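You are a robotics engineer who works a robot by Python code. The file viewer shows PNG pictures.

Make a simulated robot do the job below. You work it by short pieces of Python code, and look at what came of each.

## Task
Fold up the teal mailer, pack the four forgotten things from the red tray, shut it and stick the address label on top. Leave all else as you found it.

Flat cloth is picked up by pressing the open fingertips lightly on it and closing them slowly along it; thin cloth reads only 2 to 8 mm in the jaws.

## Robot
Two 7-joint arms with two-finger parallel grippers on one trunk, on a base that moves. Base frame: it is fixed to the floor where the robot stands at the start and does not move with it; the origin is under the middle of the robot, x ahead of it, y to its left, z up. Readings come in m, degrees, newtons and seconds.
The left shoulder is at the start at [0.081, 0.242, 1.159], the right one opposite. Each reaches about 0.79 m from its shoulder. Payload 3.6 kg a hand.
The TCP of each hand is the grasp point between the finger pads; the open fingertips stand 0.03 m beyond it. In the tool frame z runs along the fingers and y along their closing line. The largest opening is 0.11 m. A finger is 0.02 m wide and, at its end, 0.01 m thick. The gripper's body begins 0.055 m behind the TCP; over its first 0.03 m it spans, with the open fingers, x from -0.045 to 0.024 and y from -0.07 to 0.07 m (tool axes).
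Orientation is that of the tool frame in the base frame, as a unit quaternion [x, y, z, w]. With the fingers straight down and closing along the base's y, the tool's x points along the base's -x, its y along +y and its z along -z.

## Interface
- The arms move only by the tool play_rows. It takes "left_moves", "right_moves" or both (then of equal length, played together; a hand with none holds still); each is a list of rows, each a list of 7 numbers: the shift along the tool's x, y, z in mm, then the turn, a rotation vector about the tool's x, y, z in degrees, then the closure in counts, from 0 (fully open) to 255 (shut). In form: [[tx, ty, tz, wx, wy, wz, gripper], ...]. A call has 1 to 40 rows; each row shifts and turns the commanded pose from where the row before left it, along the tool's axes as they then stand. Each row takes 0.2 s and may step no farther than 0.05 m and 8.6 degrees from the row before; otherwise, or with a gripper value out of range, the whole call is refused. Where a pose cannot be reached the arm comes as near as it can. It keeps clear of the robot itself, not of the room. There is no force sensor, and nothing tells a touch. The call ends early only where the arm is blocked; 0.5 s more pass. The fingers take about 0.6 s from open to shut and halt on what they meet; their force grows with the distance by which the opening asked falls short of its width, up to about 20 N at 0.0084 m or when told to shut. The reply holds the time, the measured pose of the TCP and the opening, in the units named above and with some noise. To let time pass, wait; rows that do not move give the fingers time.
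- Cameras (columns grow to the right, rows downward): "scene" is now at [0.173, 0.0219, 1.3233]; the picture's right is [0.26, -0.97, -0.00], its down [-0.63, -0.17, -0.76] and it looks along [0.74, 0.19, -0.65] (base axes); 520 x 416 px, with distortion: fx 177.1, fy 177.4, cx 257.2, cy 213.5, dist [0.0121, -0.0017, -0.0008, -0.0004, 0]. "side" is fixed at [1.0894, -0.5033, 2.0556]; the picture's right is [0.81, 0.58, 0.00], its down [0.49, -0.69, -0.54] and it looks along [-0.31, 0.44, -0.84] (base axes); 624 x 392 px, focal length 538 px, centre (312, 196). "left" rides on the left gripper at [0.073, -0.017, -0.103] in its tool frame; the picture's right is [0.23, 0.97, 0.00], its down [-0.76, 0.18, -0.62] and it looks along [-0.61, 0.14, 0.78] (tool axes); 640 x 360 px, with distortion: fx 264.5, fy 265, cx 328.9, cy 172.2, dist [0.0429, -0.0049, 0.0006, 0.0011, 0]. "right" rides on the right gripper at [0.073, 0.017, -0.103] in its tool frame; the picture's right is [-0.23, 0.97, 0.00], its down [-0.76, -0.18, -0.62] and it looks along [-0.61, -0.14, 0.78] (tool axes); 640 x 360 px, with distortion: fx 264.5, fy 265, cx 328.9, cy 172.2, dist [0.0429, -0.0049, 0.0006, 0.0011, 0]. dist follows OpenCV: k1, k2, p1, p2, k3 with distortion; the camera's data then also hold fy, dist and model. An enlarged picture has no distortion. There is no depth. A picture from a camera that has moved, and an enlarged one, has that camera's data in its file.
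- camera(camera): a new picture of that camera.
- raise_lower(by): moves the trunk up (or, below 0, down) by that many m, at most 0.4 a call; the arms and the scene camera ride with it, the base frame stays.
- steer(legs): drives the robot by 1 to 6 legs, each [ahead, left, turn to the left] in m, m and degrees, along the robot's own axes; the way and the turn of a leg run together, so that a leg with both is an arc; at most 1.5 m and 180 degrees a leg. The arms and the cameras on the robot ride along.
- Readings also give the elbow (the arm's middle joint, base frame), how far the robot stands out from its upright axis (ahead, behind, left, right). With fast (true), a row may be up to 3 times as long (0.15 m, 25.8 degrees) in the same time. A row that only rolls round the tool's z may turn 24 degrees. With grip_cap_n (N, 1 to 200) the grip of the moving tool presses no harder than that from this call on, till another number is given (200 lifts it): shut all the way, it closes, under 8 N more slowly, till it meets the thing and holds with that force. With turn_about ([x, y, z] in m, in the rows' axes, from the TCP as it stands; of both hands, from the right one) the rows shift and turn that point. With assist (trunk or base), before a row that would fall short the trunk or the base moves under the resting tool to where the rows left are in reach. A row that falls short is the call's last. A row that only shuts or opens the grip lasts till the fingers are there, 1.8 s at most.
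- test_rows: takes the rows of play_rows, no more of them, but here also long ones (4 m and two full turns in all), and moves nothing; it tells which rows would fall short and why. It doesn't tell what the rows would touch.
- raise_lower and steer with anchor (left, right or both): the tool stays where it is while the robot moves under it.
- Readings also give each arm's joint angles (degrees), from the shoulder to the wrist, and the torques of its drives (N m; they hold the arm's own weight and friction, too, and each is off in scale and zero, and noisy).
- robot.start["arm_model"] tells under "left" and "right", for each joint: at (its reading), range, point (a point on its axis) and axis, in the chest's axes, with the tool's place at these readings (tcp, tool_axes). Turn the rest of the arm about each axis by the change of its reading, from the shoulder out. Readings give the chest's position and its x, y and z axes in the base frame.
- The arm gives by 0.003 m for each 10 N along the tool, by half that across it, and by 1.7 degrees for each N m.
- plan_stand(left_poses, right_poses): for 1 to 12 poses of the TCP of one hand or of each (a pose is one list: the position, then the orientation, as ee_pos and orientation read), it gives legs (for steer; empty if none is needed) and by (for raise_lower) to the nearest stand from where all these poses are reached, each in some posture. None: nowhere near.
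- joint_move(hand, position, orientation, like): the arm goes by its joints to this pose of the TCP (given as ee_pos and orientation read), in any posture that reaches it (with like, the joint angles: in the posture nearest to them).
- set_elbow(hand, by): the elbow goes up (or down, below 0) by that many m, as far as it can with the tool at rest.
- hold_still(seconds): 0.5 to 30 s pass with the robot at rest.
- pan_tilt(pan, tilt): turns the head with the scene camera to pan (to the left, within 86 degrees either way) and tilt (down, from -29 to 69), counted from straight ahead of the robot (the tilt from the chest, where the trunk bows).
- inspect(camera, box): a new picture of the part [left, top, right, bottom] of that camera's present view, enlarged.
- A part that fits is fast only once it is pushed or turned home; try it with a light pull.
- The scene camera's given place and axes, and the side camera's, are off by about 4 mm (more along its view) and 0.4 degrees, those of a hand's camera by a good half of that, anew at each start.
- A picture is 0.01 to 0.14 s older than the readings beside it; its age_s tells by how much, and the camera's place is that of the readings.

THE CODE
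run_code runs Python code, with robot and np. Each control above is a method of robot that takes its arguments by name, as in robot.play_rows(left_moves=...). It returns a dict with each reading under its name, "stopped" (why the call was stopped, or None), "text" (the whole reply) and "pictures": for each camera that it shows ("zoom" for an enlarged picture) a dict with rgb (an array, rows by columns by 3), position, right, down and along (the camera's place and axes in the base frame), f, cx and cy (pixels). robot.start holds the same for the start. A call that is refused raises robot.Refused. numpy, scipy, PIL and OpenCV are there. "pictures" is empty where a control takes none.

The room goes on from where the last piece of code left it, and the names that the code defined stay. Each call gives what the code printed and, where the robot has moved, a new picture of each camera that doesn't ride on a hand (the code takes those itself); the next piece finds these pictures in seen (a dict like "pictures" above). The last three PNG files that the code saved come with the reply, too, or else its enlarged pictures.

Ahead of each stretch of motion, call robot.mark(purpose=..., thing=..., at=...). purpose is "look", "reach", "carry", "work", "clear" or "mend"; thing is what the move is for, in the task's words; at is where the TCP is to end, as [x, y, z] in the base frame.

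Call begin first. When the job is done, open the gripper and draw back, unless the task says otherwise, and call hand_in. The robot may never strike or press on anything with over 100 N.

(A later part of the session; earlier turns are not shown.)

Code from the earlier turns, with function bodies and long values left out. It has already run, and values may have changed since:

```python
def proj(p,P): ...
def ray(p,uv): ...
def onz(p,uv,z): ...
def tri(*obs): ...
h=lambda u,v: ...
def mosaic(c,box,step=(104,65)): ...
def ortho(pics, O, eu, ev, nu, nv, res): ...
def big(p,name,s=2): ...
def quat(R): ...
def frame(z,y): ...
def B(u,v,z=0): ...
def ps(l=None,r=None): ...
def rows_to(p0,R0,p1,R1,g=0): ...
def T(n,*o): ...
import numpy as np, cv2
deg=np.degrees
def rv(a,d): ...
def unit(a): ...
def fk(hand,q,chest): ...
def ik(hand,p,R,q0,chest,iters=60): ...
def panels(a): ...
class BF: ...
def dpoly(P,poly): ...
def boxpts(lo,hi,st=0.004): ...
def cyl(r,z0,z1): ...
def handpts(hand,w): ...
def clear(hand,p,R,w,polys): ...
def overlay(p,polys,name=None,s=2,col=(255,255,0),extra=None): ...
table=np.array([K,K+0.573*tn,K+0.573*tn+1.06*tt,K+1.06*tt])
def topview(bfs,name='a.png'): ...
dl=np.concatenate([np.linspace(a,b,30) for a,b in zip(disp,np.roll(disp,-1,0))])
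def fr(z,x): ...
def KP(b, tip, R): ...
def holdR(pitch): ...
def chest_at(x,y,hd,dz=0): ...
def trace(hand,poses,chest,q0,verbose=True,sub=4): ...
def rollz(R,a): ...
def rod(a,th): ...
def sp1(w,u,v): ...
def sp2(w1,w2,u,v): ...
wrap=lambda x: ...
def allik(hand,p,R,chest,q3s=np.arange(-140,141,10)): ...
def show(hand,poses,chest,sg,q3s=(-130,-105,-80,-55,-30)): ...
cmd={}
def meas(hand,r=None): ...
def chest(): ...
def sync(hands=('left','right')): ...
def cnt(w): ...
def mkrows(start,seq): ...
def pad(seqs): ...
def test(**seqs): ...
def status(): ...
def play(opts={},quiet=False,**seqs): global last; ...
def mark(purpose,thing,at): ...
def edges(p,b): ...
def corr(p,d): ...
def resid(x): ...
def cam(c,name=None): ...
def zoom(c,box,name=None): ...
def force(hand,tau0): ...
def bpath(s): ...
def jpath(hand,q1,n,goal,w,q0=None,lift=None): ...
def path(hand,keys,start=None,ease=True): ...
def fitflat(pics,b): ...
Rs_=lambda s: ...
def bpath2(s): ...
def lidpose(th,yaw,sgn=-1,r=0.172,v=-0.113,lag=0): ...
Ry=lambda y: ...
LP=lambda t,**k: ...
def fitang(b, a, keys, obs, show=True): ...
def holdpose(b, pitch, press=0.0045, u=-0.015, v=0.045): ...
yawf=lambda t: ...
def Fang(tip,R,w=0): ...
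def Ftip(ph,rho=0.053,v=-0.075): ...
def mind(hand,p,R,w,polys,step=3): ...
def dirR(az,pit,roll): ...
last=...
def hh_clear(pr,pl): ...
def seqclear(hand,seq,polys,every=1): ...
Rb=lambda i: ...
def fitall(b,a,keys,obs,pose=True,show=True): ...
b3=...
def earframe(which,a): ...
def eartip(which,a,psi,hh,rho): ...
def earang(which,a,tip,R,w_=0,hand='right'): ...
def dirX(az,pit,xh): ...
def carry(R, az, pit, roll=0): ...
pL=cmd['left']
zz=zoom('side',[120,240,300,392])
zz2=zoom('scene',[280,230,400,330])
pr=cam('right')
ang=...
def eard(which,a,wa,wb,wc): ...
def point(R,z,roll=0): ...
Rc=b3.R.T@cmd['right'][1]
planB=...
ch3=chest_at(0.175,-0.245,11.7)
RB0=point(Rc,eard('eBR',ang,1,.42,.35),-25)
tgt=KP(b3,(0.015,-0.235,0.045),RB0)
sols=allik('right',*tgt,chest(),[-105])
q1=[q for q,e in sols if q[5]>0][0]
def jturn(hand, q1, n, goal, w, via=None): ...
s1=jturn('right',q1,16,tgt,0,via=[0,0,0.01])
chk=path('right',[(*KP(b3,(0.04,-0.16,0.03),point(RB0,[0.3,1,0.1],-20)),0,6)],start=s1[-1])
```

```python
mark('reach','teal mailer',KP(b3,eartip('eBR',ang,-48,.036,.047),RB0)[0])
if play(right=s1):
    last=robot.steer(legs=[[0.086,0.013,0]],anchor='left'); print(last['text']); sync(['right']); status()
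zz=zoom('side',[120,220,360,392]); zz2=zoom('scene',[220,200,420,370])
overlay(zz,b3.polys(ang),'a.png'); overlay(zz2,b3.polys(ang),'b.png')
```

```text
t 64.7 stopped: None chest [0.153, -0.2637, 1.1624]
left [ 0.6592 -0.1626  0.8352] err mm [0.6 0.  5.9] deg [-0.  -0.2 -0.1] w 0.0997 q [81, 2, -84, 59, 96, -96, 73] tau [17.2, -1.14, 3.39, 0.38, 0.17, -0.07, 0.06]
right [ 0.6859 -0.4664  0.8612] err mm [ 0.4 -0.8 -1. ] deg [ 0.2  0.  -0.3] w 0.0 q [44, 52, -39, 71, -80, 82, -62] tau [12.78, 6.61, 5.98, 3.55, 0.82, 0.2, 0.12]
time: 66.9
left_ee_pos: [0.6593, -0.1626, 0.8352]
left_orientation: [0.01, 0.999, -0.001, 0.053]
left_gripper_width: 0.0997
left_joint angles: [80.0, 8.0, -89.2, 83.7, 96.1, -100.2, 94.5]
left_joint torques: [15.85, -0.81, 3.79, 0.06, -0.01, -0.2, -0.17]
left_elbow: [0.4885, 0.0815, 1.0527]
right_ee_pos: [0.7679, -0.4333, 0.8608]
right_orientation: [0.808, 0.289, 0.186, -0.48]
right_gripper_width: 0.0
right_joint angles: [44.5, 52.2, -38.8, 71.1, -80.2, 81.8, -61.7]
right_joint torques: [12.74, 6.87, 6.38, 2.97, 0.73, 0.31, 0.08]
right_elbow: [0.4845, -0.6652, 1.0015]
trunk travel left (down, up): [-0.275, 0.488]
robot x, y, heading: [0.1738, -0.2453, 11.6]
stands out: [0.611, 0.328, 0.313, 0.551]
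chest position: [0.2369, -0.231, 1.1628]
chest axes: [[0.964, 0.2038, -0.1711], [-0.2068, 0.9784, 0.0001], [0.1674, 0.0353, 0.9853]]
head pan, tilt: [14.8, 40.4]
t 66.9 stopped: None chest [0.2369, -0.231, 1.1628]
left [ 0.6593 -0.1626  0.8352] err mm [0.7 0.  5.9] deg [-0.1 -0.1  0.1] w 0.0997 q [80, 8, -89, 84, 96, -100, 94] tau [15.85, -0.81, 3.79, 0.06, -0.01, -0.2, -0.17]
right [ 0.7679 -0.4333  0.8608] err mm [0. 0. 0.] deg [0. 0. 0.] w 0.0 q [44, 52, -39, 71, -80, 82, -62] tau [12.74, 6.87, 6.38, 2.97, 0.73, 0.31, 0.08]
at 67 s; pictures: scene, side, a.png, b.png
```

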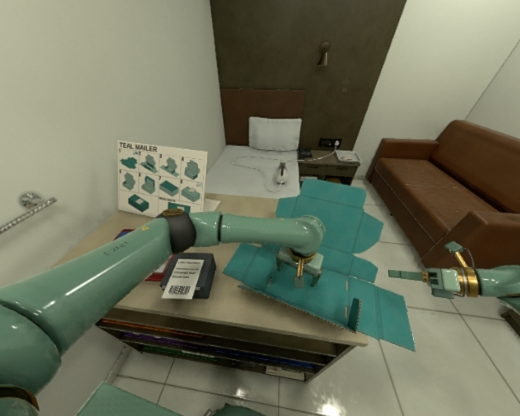

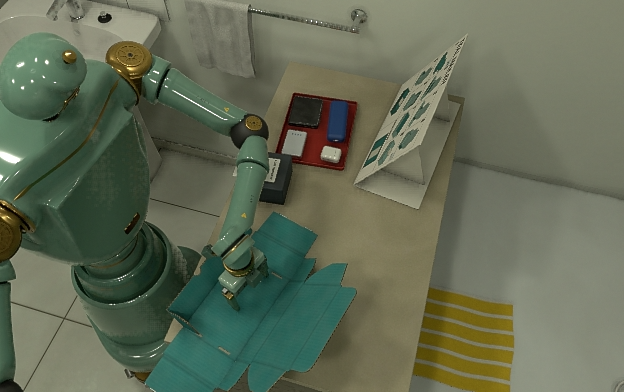

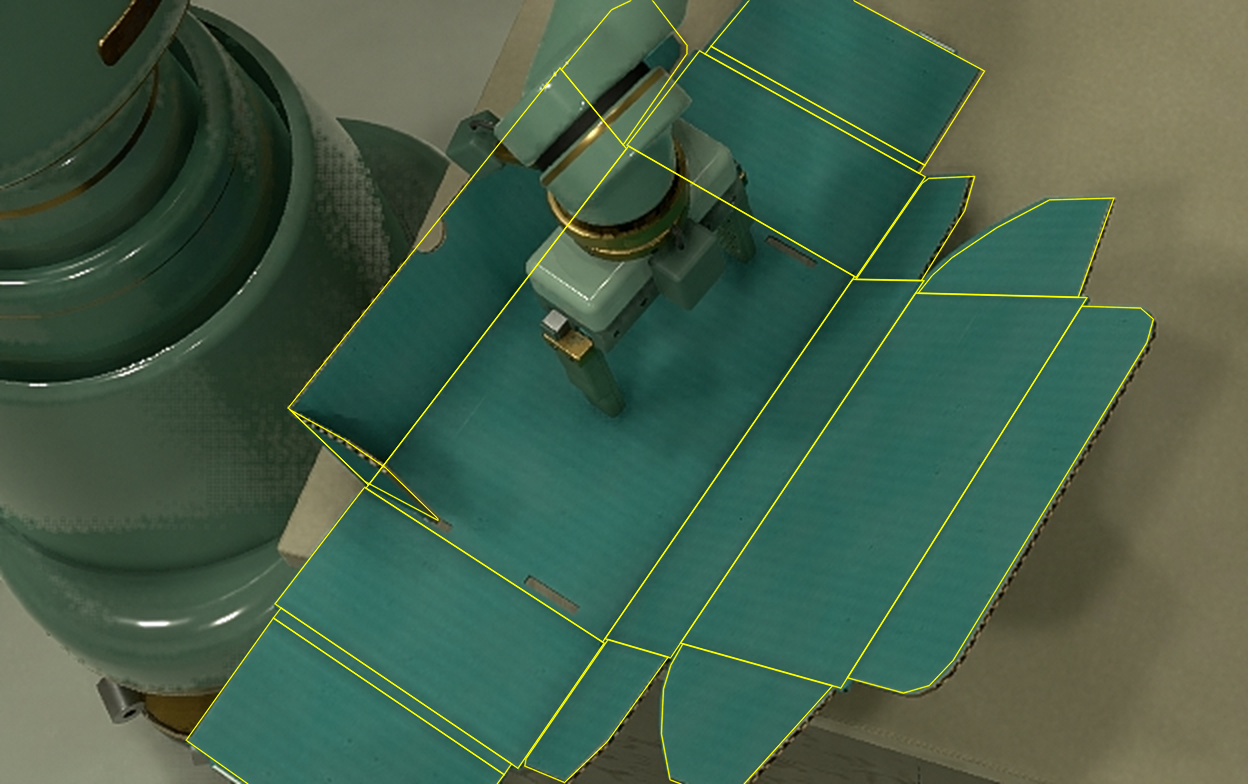

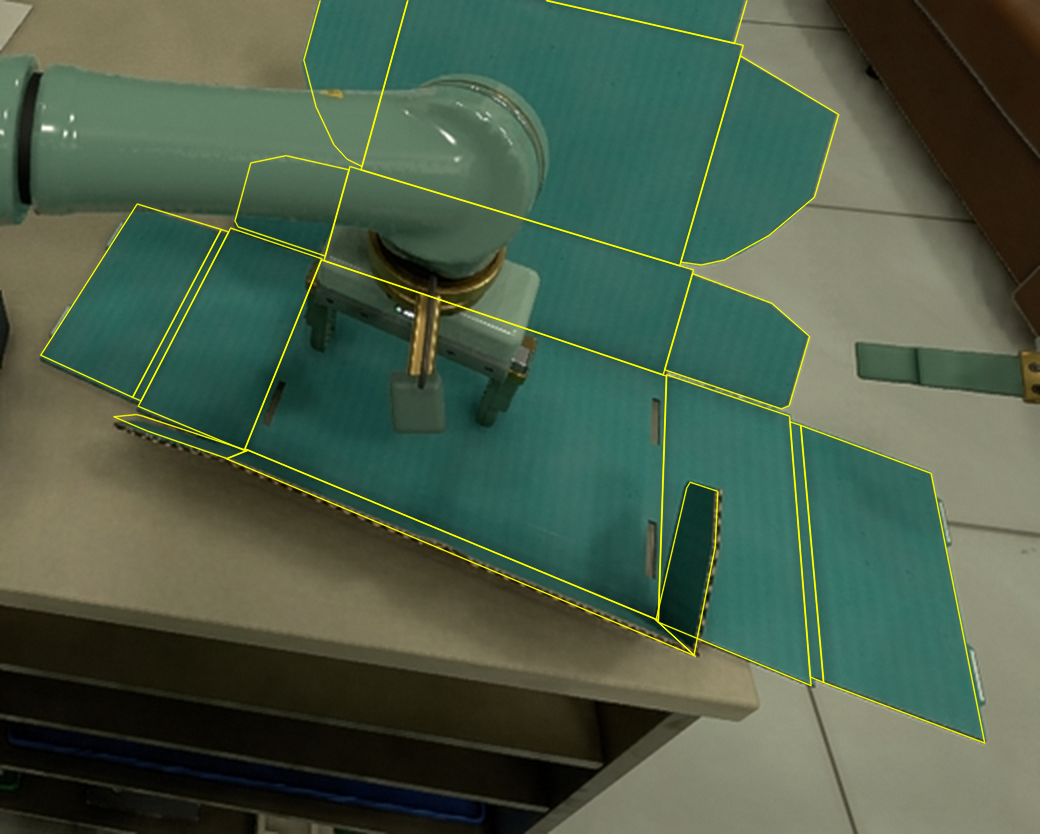

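```python
R=b3.R.T@cmd['right'][1]; keysB=[]; RB=[]
for i,(psi,hh,rho,wa,wb,wc) in enumerate(planB):
    R=point(R,eard('eBR',ang,wa,wb,wc)); RB.append(R); keysB.append((*KP(b3,eartip('eBR',ang,psi,hh,rho),R),0,2))
t0=eartip('eBR',ang,-52,.036,.049)
pre=[(*KP(b3,(0.132,-0.20,0.018),RB[0]),0,3),(*KP(b3,t0,RB[0]),0,3)]
seq=path('right',pre+keysB[1:7]); seqclear('right',seq[:6],{**b3.polys(ang),'t':table})
if test(right=seq):
    mark('work','teal mailer',seq[-1][0]); play(right=seq)
ang['eBR']=150
zz=zoom('side',[150,240,380,392]); zz2=zoom('scene',[280,200,420,340]); pr=cam('right')
overlay(zz,b3.polys(ang),'a.png'); overlay(zz2,b3.polys(ang),'b.png'); overlay(pr,b3.polys(ang),'c.png')
```

```text
0:eBR.16/IR.53 1:eBR.17/IR.49 2:eBR.22/IR.43 3:eBR.17/IR.32 4:eBR.8/IR.26 5:eBR.4/IR.22
right_moves 18 max step 26 mm 2.5 deg
every row is in reach
t 71.0 stopped: None chest [0.2366, -0.231, 1.1629]
left [ 0.6592 -0.1625  0.8354] err mm [0.6 0.1 6.1] deg [-0.1 -0.2  0.1] w 0.0998 q [80, 8, -89, 84, 96, -100, 95] tau [20.41, -2.4, 5.27, 0.52, -0.25, -0.01, 0.02]
right [ 0.7304 -0.3001  0.8615] err mm [ 0.4 -1.5  0.6] deg [-0.1 -0.1  0. ] w 0.0 q [51, 46, -51, 94, -105, 67, -21] tau [12.11, 3.5, 5.99, 3.22, 0.5, -0.16, 0.06]
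at 71 s; pictures: scene, side, a.png, b.png, c.png
```

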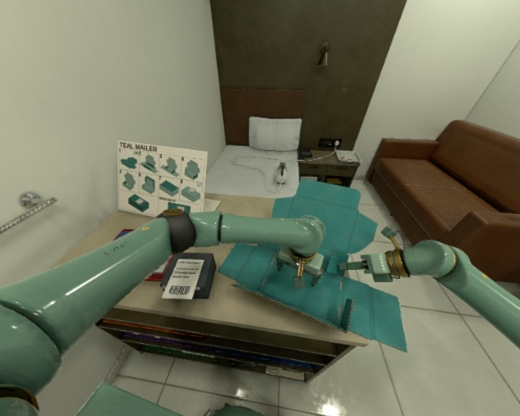

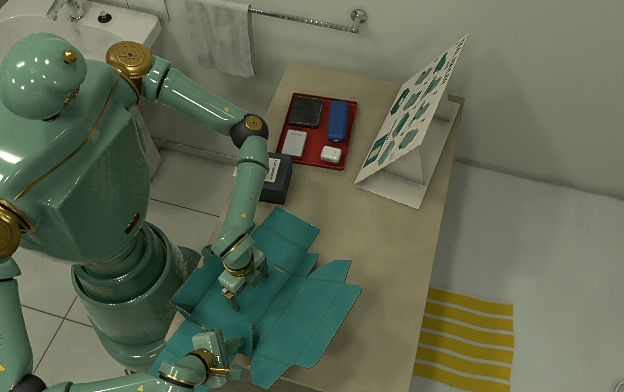

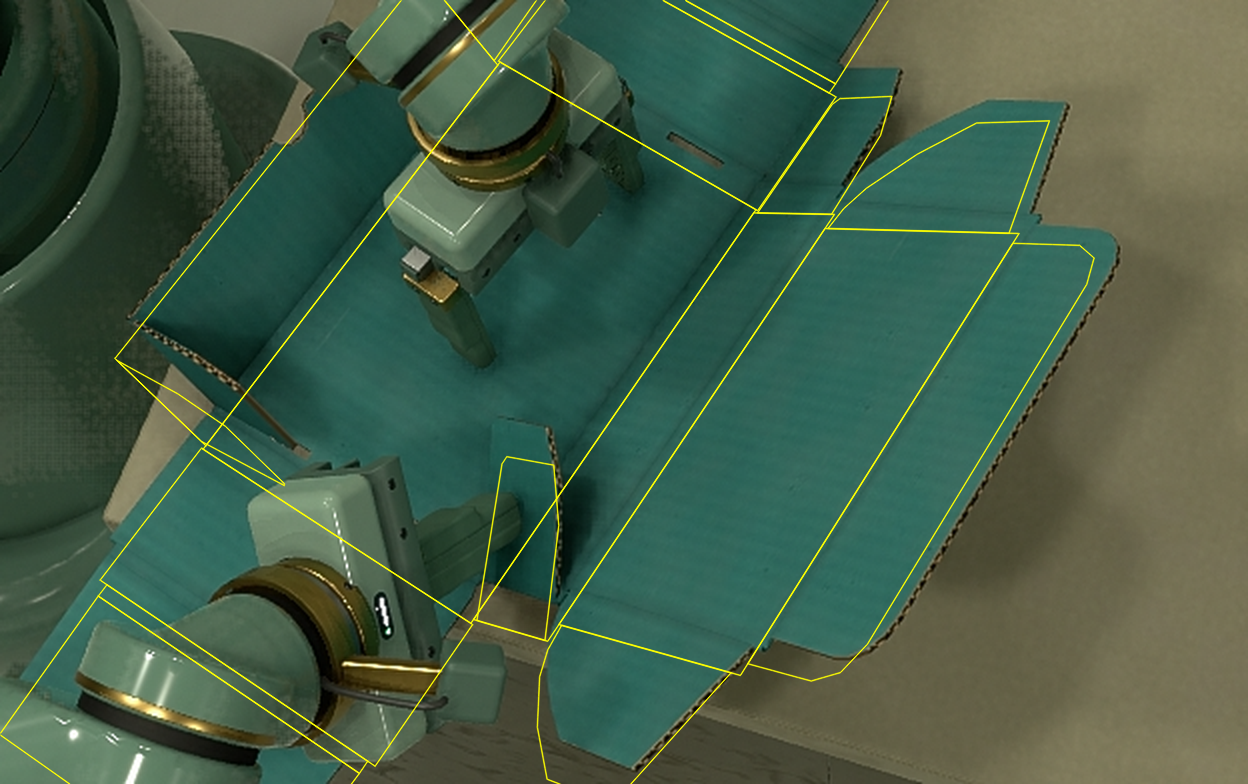

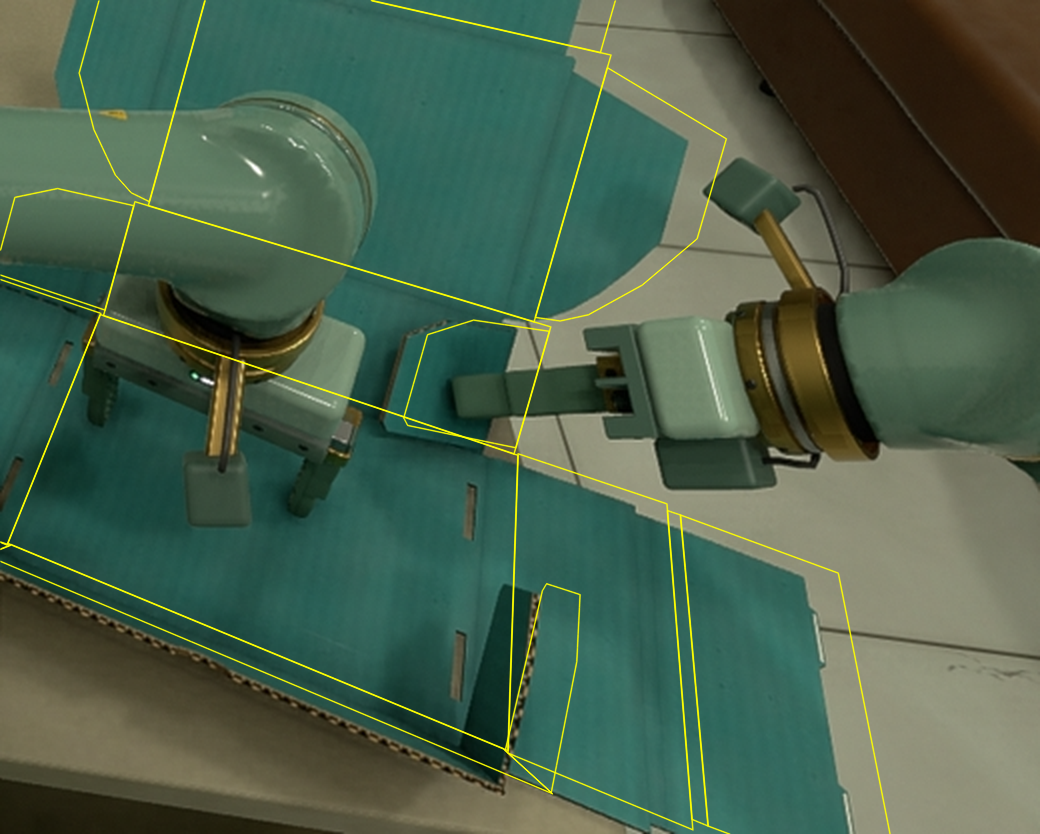

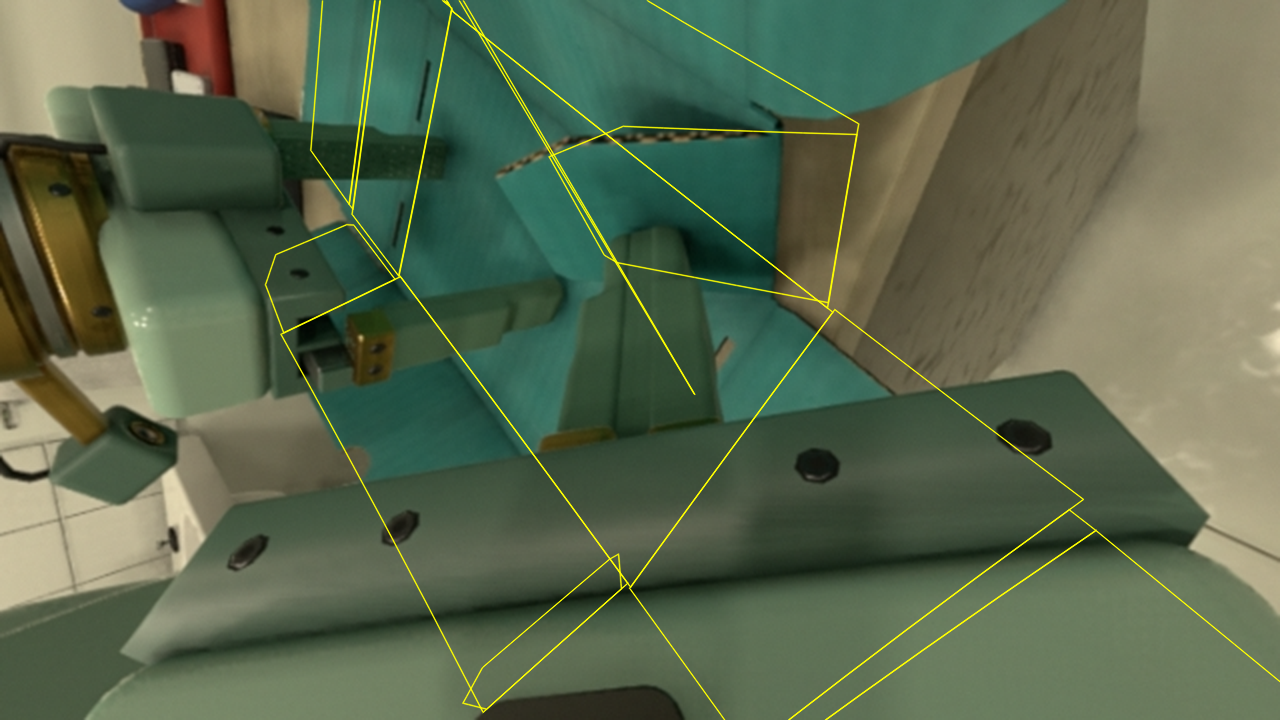

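```python
b4,ang=fitall(b3,{**ang,'B':45},['F','B','eBR'],[(zz,'slot','LB',h(695,148)),(zz2,'slot','RB',h(470,512)),(zz2,'slot','RF',h(458,666)),(zz2,'slot','LB',h(61,363)),(zz2,'IR',2,h(805,577)),(zz,'dL',5,h(1067,103)),(zz,'dR',5,h(634,767)),(zz2,'dR',5,h(687,142)),(zz,'F',3,h(131,318)),(zz2,'F',3,h(502,791)),(zz,'eBR',3,h(549,428)),(pr,'eBR',3,h(498,176)),(zz,'eBL',3,h(900,69))])
overlay(zz,b4.polys(ang),'a.png'); overlay(pr,b4.polys(ang),'b.png')
p,R=meas('right'); tip=b4.inv(p+0.03*R[:,2]); print(tip,earang('eBR',ang,tip,b4.R.T@R))
p,R=meas('left'); print([b4.inv(p+R@[0,s*0.053,0.03]).round(3) for s in(1,-1)])
print(min(dpoly(dl,v).min() for v in b4.polys({}).values()))
```

```text
[ 0.6471 -0.1893  3.3445] {'F': 60.3, 'B': 46.0, 'eBR': 141.8} res mm [-0.3  1.5 -1.1  0.  -1.1  0.1 -0.2  0.8 -1.1  0.3 -0.  -1.  -0.5  1.6
  0.5 -0.1 -1.3  0.4  0.4 -0.3 -1.5  0.2 -0.5 -1.2  0.7 -0.3]
[ 0.07883488 -0.09347623  0.03821607] (np.float64(145.94428552531326), np.float64(0.02516029083229702), np.float64(0.03916646405241381))
[array([0.021, 0.079, 0.003]), array([ 0.013, -0.027,  0.003])]
0.006686745195994774
at 71 s; pictures: a.png, b.png
```

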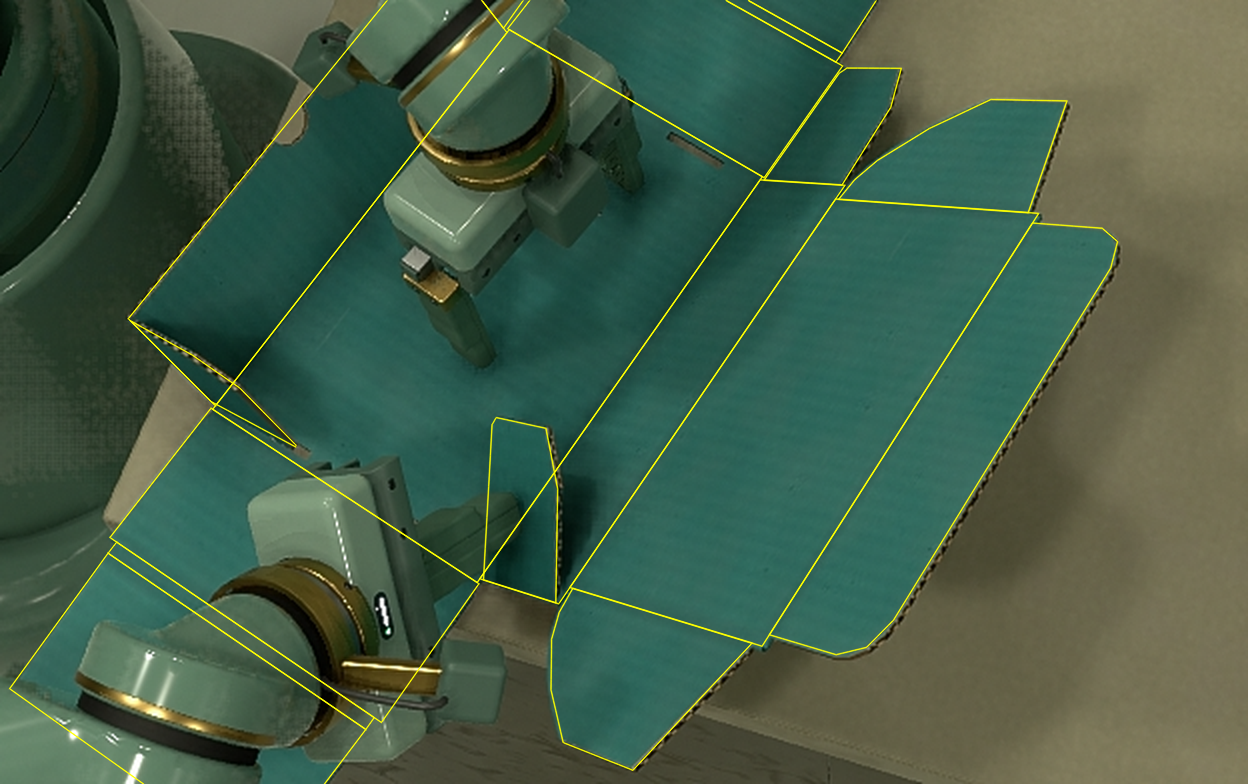

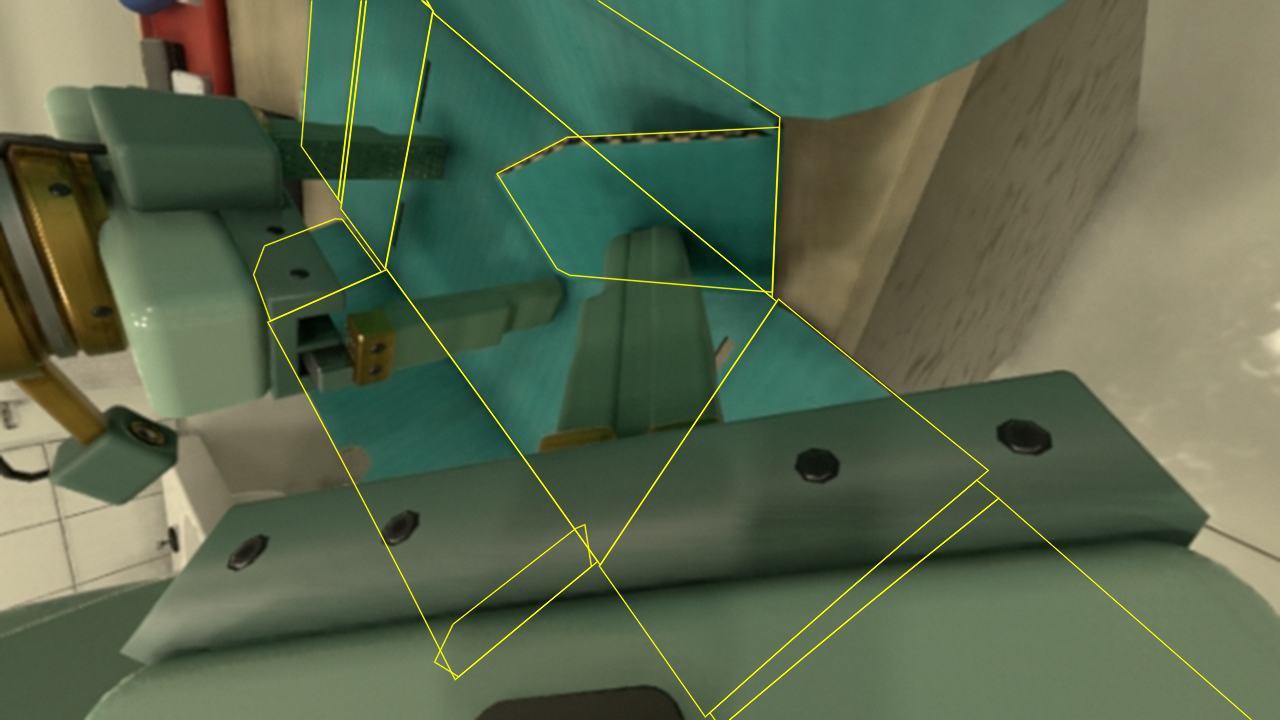

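```python
sync(['left']); pl,Rl_,wl=cmd['left']
seqL=path('left',[(pl+[0,0,-0.0045],Rl_,wl,2)])
Rb4=b4.R.T@cmd['right'][1]
keys=[(*cmd['right'][:2],0,1),(*KP(b4,eartip('eBR',ang,140,.025,.045),Rb4),0,2),(*KP(b4,eartip('eBR',ang,164,.022,.052),Rb4),0,3)]
print(earang('eBR',ang,eartip('eBR',ang,164,.022,.052),Rb4),clear('right',*keys[-1][:3],b4.polys({**ang,'eBR':172})),hh_clear(keys[-1][:3],cmd['left']))
seq=path('right',keys); mark('work','teal mailer',seq[-1][0]); play(right=seq,left=seqL)
ang['eBR']=172
zz=zoom('side',[150,240,380,392]); pr=cam('right')
overlay(zz,b4.polys(ang),'a.png'); overlay(pr,b4.polys(ang),'c.png')
```

```text
(np.float64(176.85074911257863), np.float64(0.04826544506610428), np.float64(0.031304160115580404)) fing eBR:0 B:3 base:15 | body dR:17 B:34 eBR:35 0.05025956654763756
t 72.8 stopped: None chest [0.2341, -0.2313, 1.1629]
left [ 0.6579 -0.1625  0.8341] err mm [-1.3  0.   3.2] deg [0. 0. 0.] w 0.0998 q [80, 8, -89, 84, 96, -100, 94] tau [16.07, -0.39, 3.74, 0.14, -0.17, -0.08, 0.04]
right [ 0.7297 -0.2741  0.8474] err mm [-1.7 -2.  -0.6] deg [ 0.  -0.   0.1] w 0.0 q [52, 42, -52, 91, -107, 66, -19] tau [14.68, 3.1, 6.13, 3.67, 0.29, -0.33, 0.15]
at 73 s; pictures: scene, side, a.png, c.png
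```

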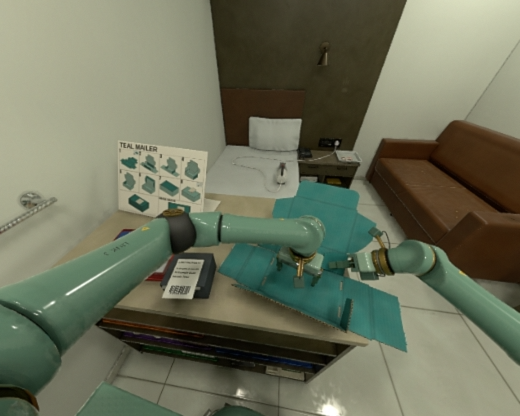

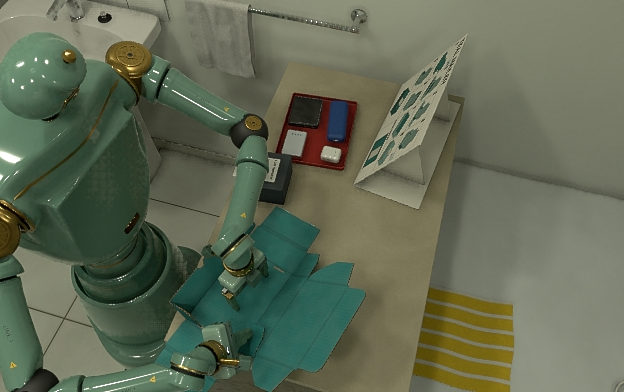

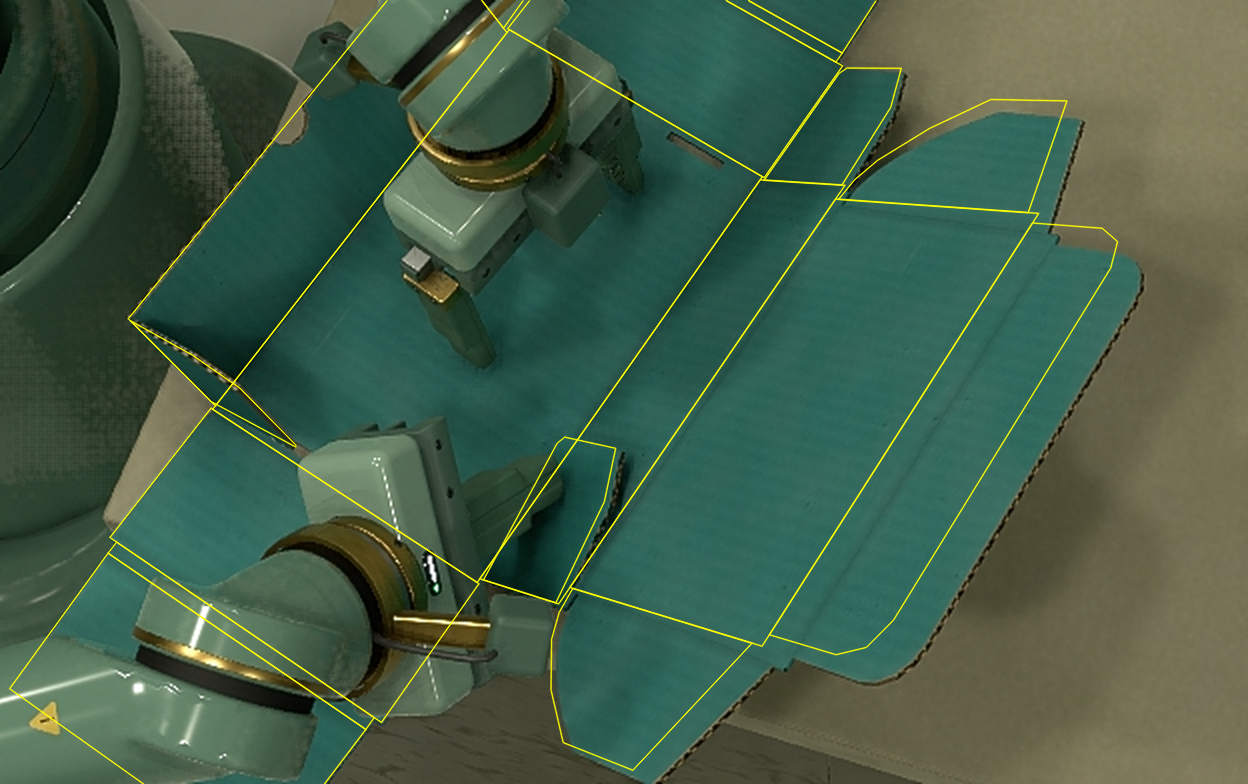

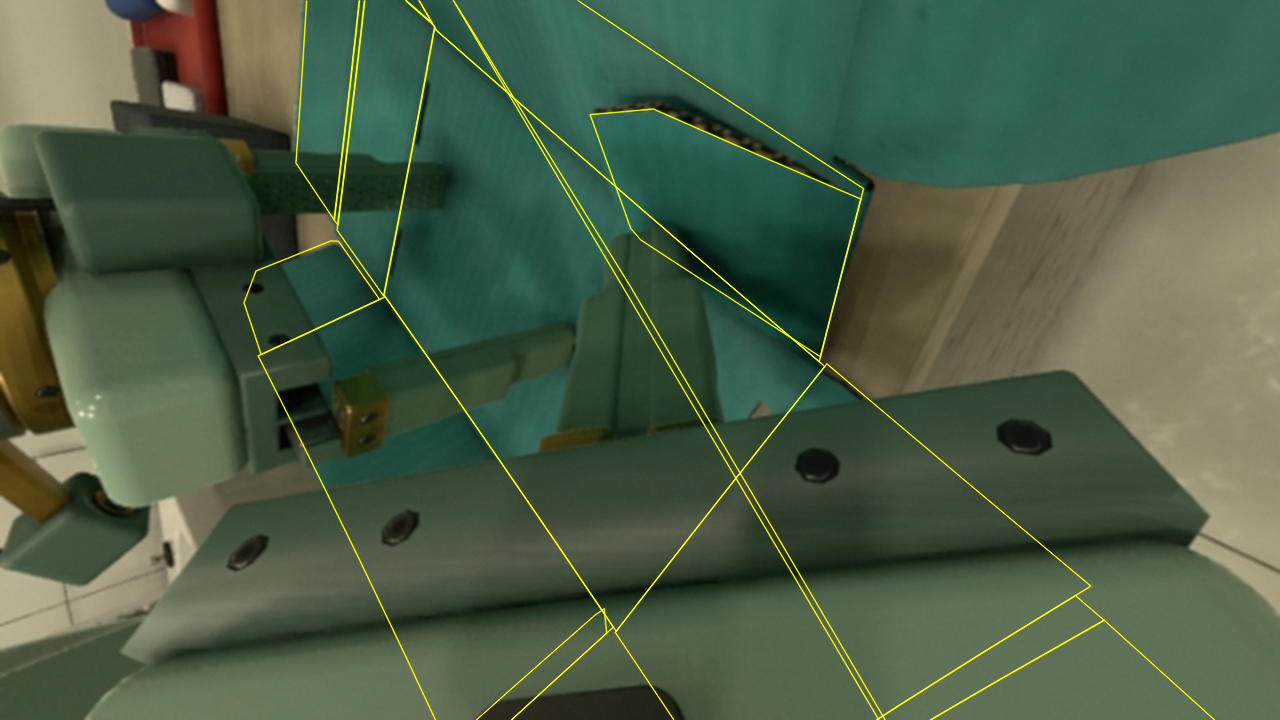

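```python
_,ang=fitall(b4,ang,['B'],[(zz,'dL',5,h(1082,120)),(zz,'eBL',3,h(905,73))],pose=False)
B0=ang['B']; ang['eBR']=88
k_out=[(*KP(b4,eartip('eBR',ang,psi,hh,rho),Rb4),0,2) for psi,hh,rho in((130,.024,.05),(90,.026,.052),(55,.035,.07))]
tipS,RS=lidpose(B0,25,r=0.16,v=-0.112)
keys=k_out+[(*KP(b4,tipS-0.095*RS[:,2]+[0,0,0.004],RS),0.04,5),(*KP(b4,tipS,RS),0.03,4)]
seq=path('right',keys); n0=len(seq); seqclear('right',seq[5:],{**b4.polys(ang),'t':table})
ths=np.linspace(B0,90,5)[1:]
keys+=[(*KP(b4,*lidpose(t,np.interp(t,[B0,90],[25,0]),r=0.16,v=np.interp(t,[B0,90],[-0.108,-0.093]))),0.008,2) for t in ths]
seq=path('right',keys); test(right=seq)
print(clear('right',*seq[-1],b4.polys({**ang,'B':90})),hh_clear(seq[-1],cmd['left']),clear('left',*cmd['left'],{k:v for k,v in b4.polys({**ang,'B':90}).items() if k!='base'}))
```

```text
[ 0.6471 -0.1893  3.3445] {'B': 42.3} res mm [ 0.4 -0.4  0.2 -0. ]
0:eBR.30/IR.78 1:eBR.36/IR.76 2:eBR.42/IR.73 3:eBR.47/IR.67 4:eBR.53/IR.62 5:dR.49/IR.54 6:dR.44/IR.44 7:dR.41/IR.38 8:dR.38/IR.35 9:dR.36/IR.36 10:dR.36/IR.38 11:dR.38/IR.42 12:dR.27/IR.44 13:dR.16/IR.45 14:dR.16/IR.38 15:dR.14/dR.26
right_moves 29 max step 31 mm 8.4 deg
every row is in reach
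fing dR:3 lid:3 tuck:51 | body dR:9 lid:71 B:76 0.06856437588363719 fing SL:31 B:45 lid:52 | body lid:23 B:28 tuck:35
at 73 s; pictures: scene, side
```

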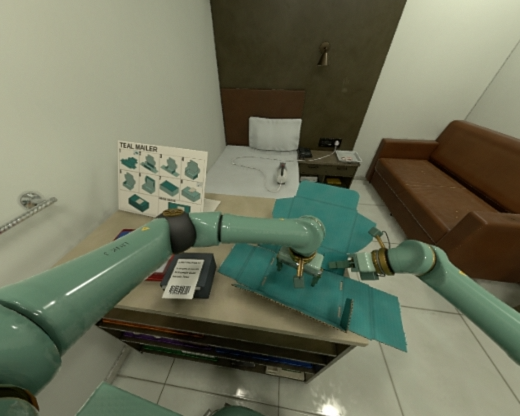

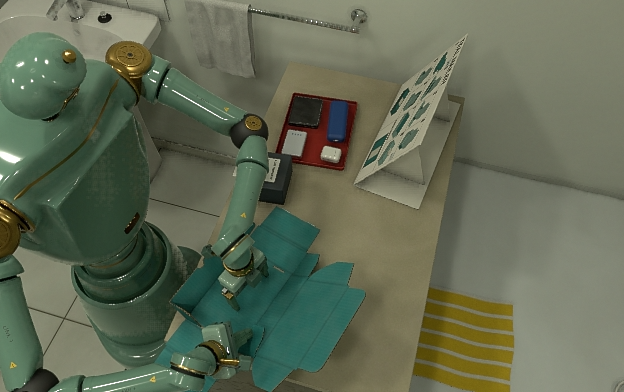

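```python
seq=path('right',keys[:4]); mark('reach','teal mailer',KP(b4,tipS,RS)[0]); play(right=seq)
zz=zoom('side',[150,240,380,392]); zz2=zoom('scene',[280,200,420,340]); pr=cam('right')
overlay(zz,b4.polys(ang),'a.png'); overlay(zz2,b4.polys(ang),'b.png'); overlay(pr,b4.polys(ang),'c.png')
```

```text
t 76.6 stopped: None chest [0.2341, -0.2312, 1.1629]
left [ 0.658  -0.1625  0.8341] err mm [-1.2  0.   3.2] deg [0. 0. 0.] w 0.0998 q [80, 8, -89, 84, 96, -100, 94] tau [15.85, -0.01, 3.71, -0.22, -0.21, -0.01, 0.07]
right [ 0.8146 -0.4053  0.8795] err mm [-1.8 -0.2  1.1] deg [-0.1 -0.1 -0.2] w 0.0401 q [42, 31, -24, 42, -56, 94, -92] tau [13.71, 5.55, 3.03, 5.13, 0.83, 0.57, 0.14]
at 77 s; pictures: scene, side, a.png, b.png, c.png
```

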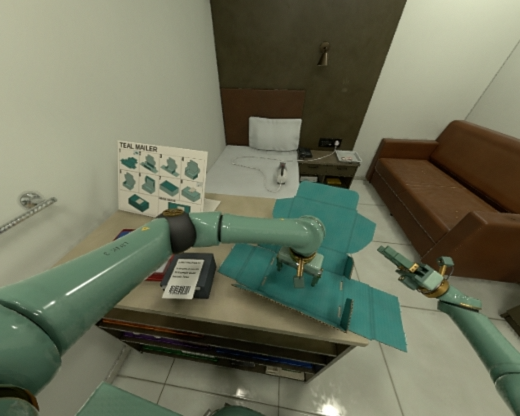

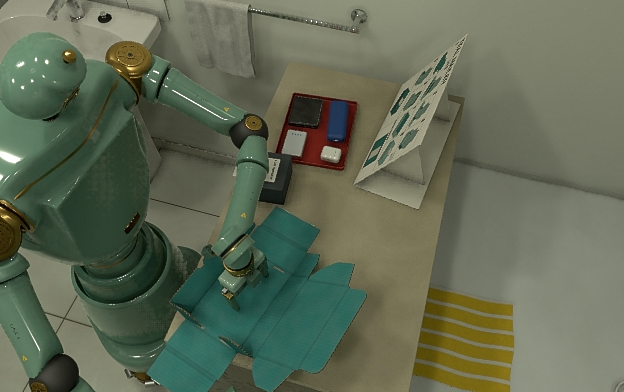

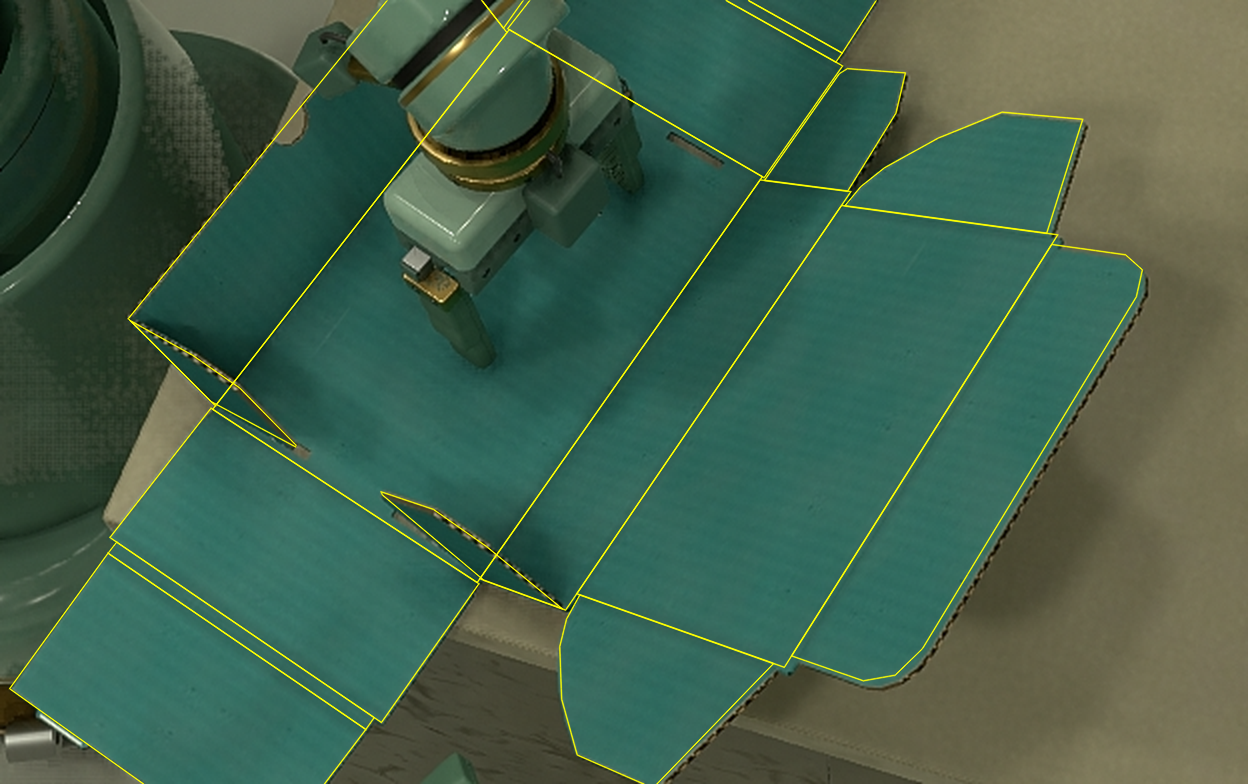

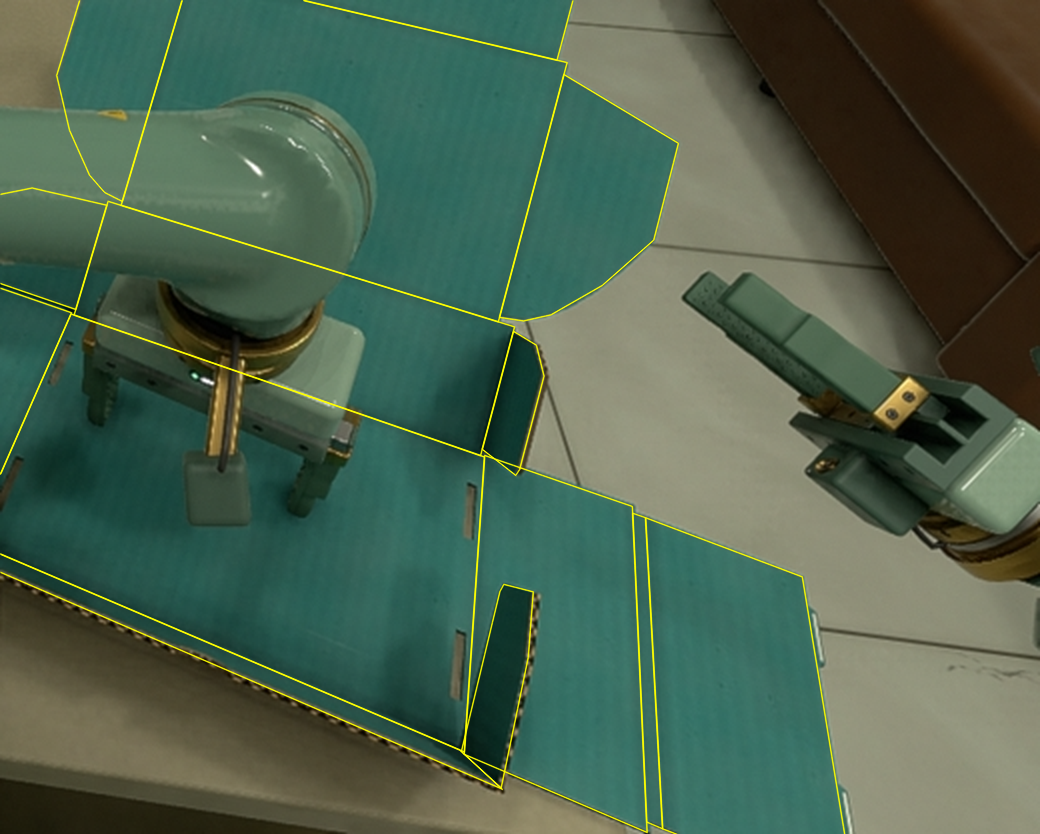

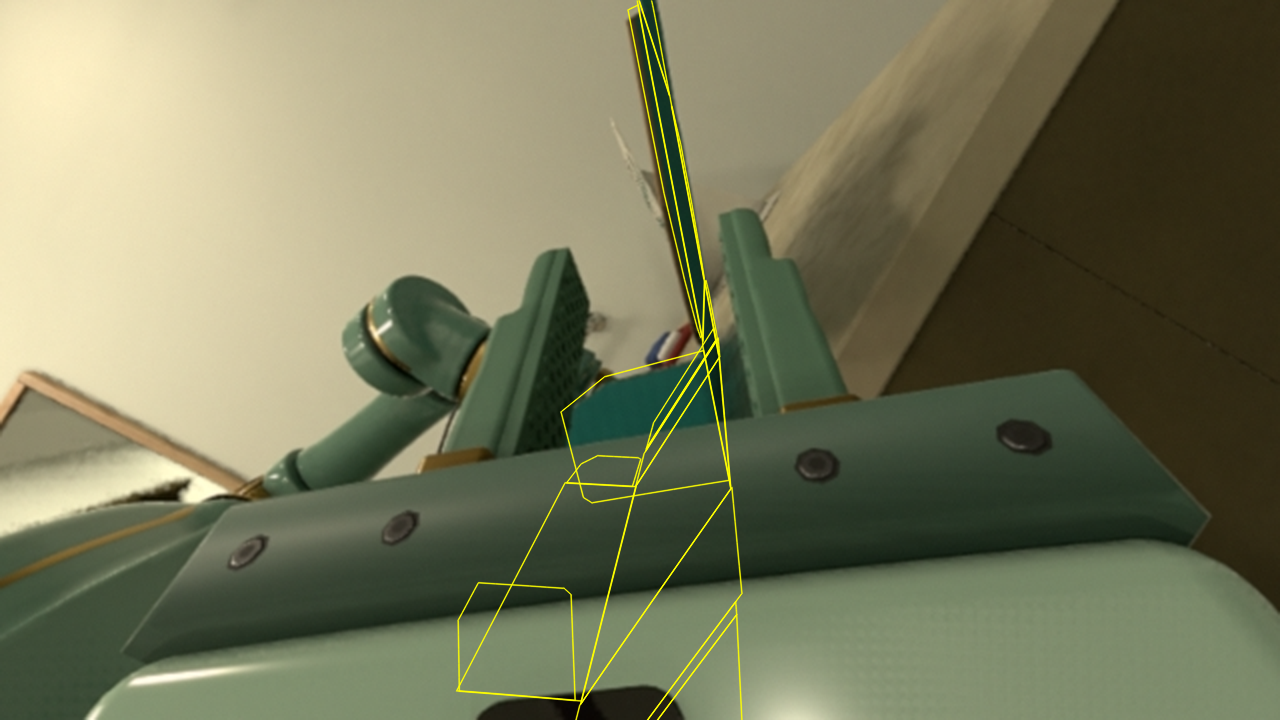

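```python
seq=path('right',keys[4:]+[(*keys[-1][:2],0,2)])
if test(right=seq):
    mark('work','teal mailer',seq[-1][0]); play(right=seq)
ang['B']=90
zz=zoom('side',[120,200,380,392]); zz2=zoom('scene',[220,160,420,360]); pr=cam('right')
overlay(zz,b4.polys(ang),'a.png'); overlay(zz2,b4.polys(ang),'b.png'); overlay(pr,b4.polys(ang),'c.png')
```

```text
right_moves 14 max step 30 mm 8.4 deg
every row is in reach
t 80.3 stopped: None chest [0.2343, -0.2312, 1.1627]
left [ 0.658  -0.1625  0.8341] err mm [-1.2  0.   3.2] deg [0. 0. 0.] w 0.0998 q [80, 8, -89, 84, 96, -100, 94] tau [16.09, -0.67, 3.33, -0.04, -0.19, -0.15, 0.09]
right [ 0.7321 -0.3086  0.9643] err mm [ 0.5 -1.   1.3] deg [-0.2 -0.4 -0.2] w 0.0026 q [37, 39, -25, 86, -71, 77, -104] tau [12.9, 4.0, 4.37, 4.09, 0.73, 0.41, 0.16]
at 80 s; pictures: scene, side, a.png, b.png, c.png
```

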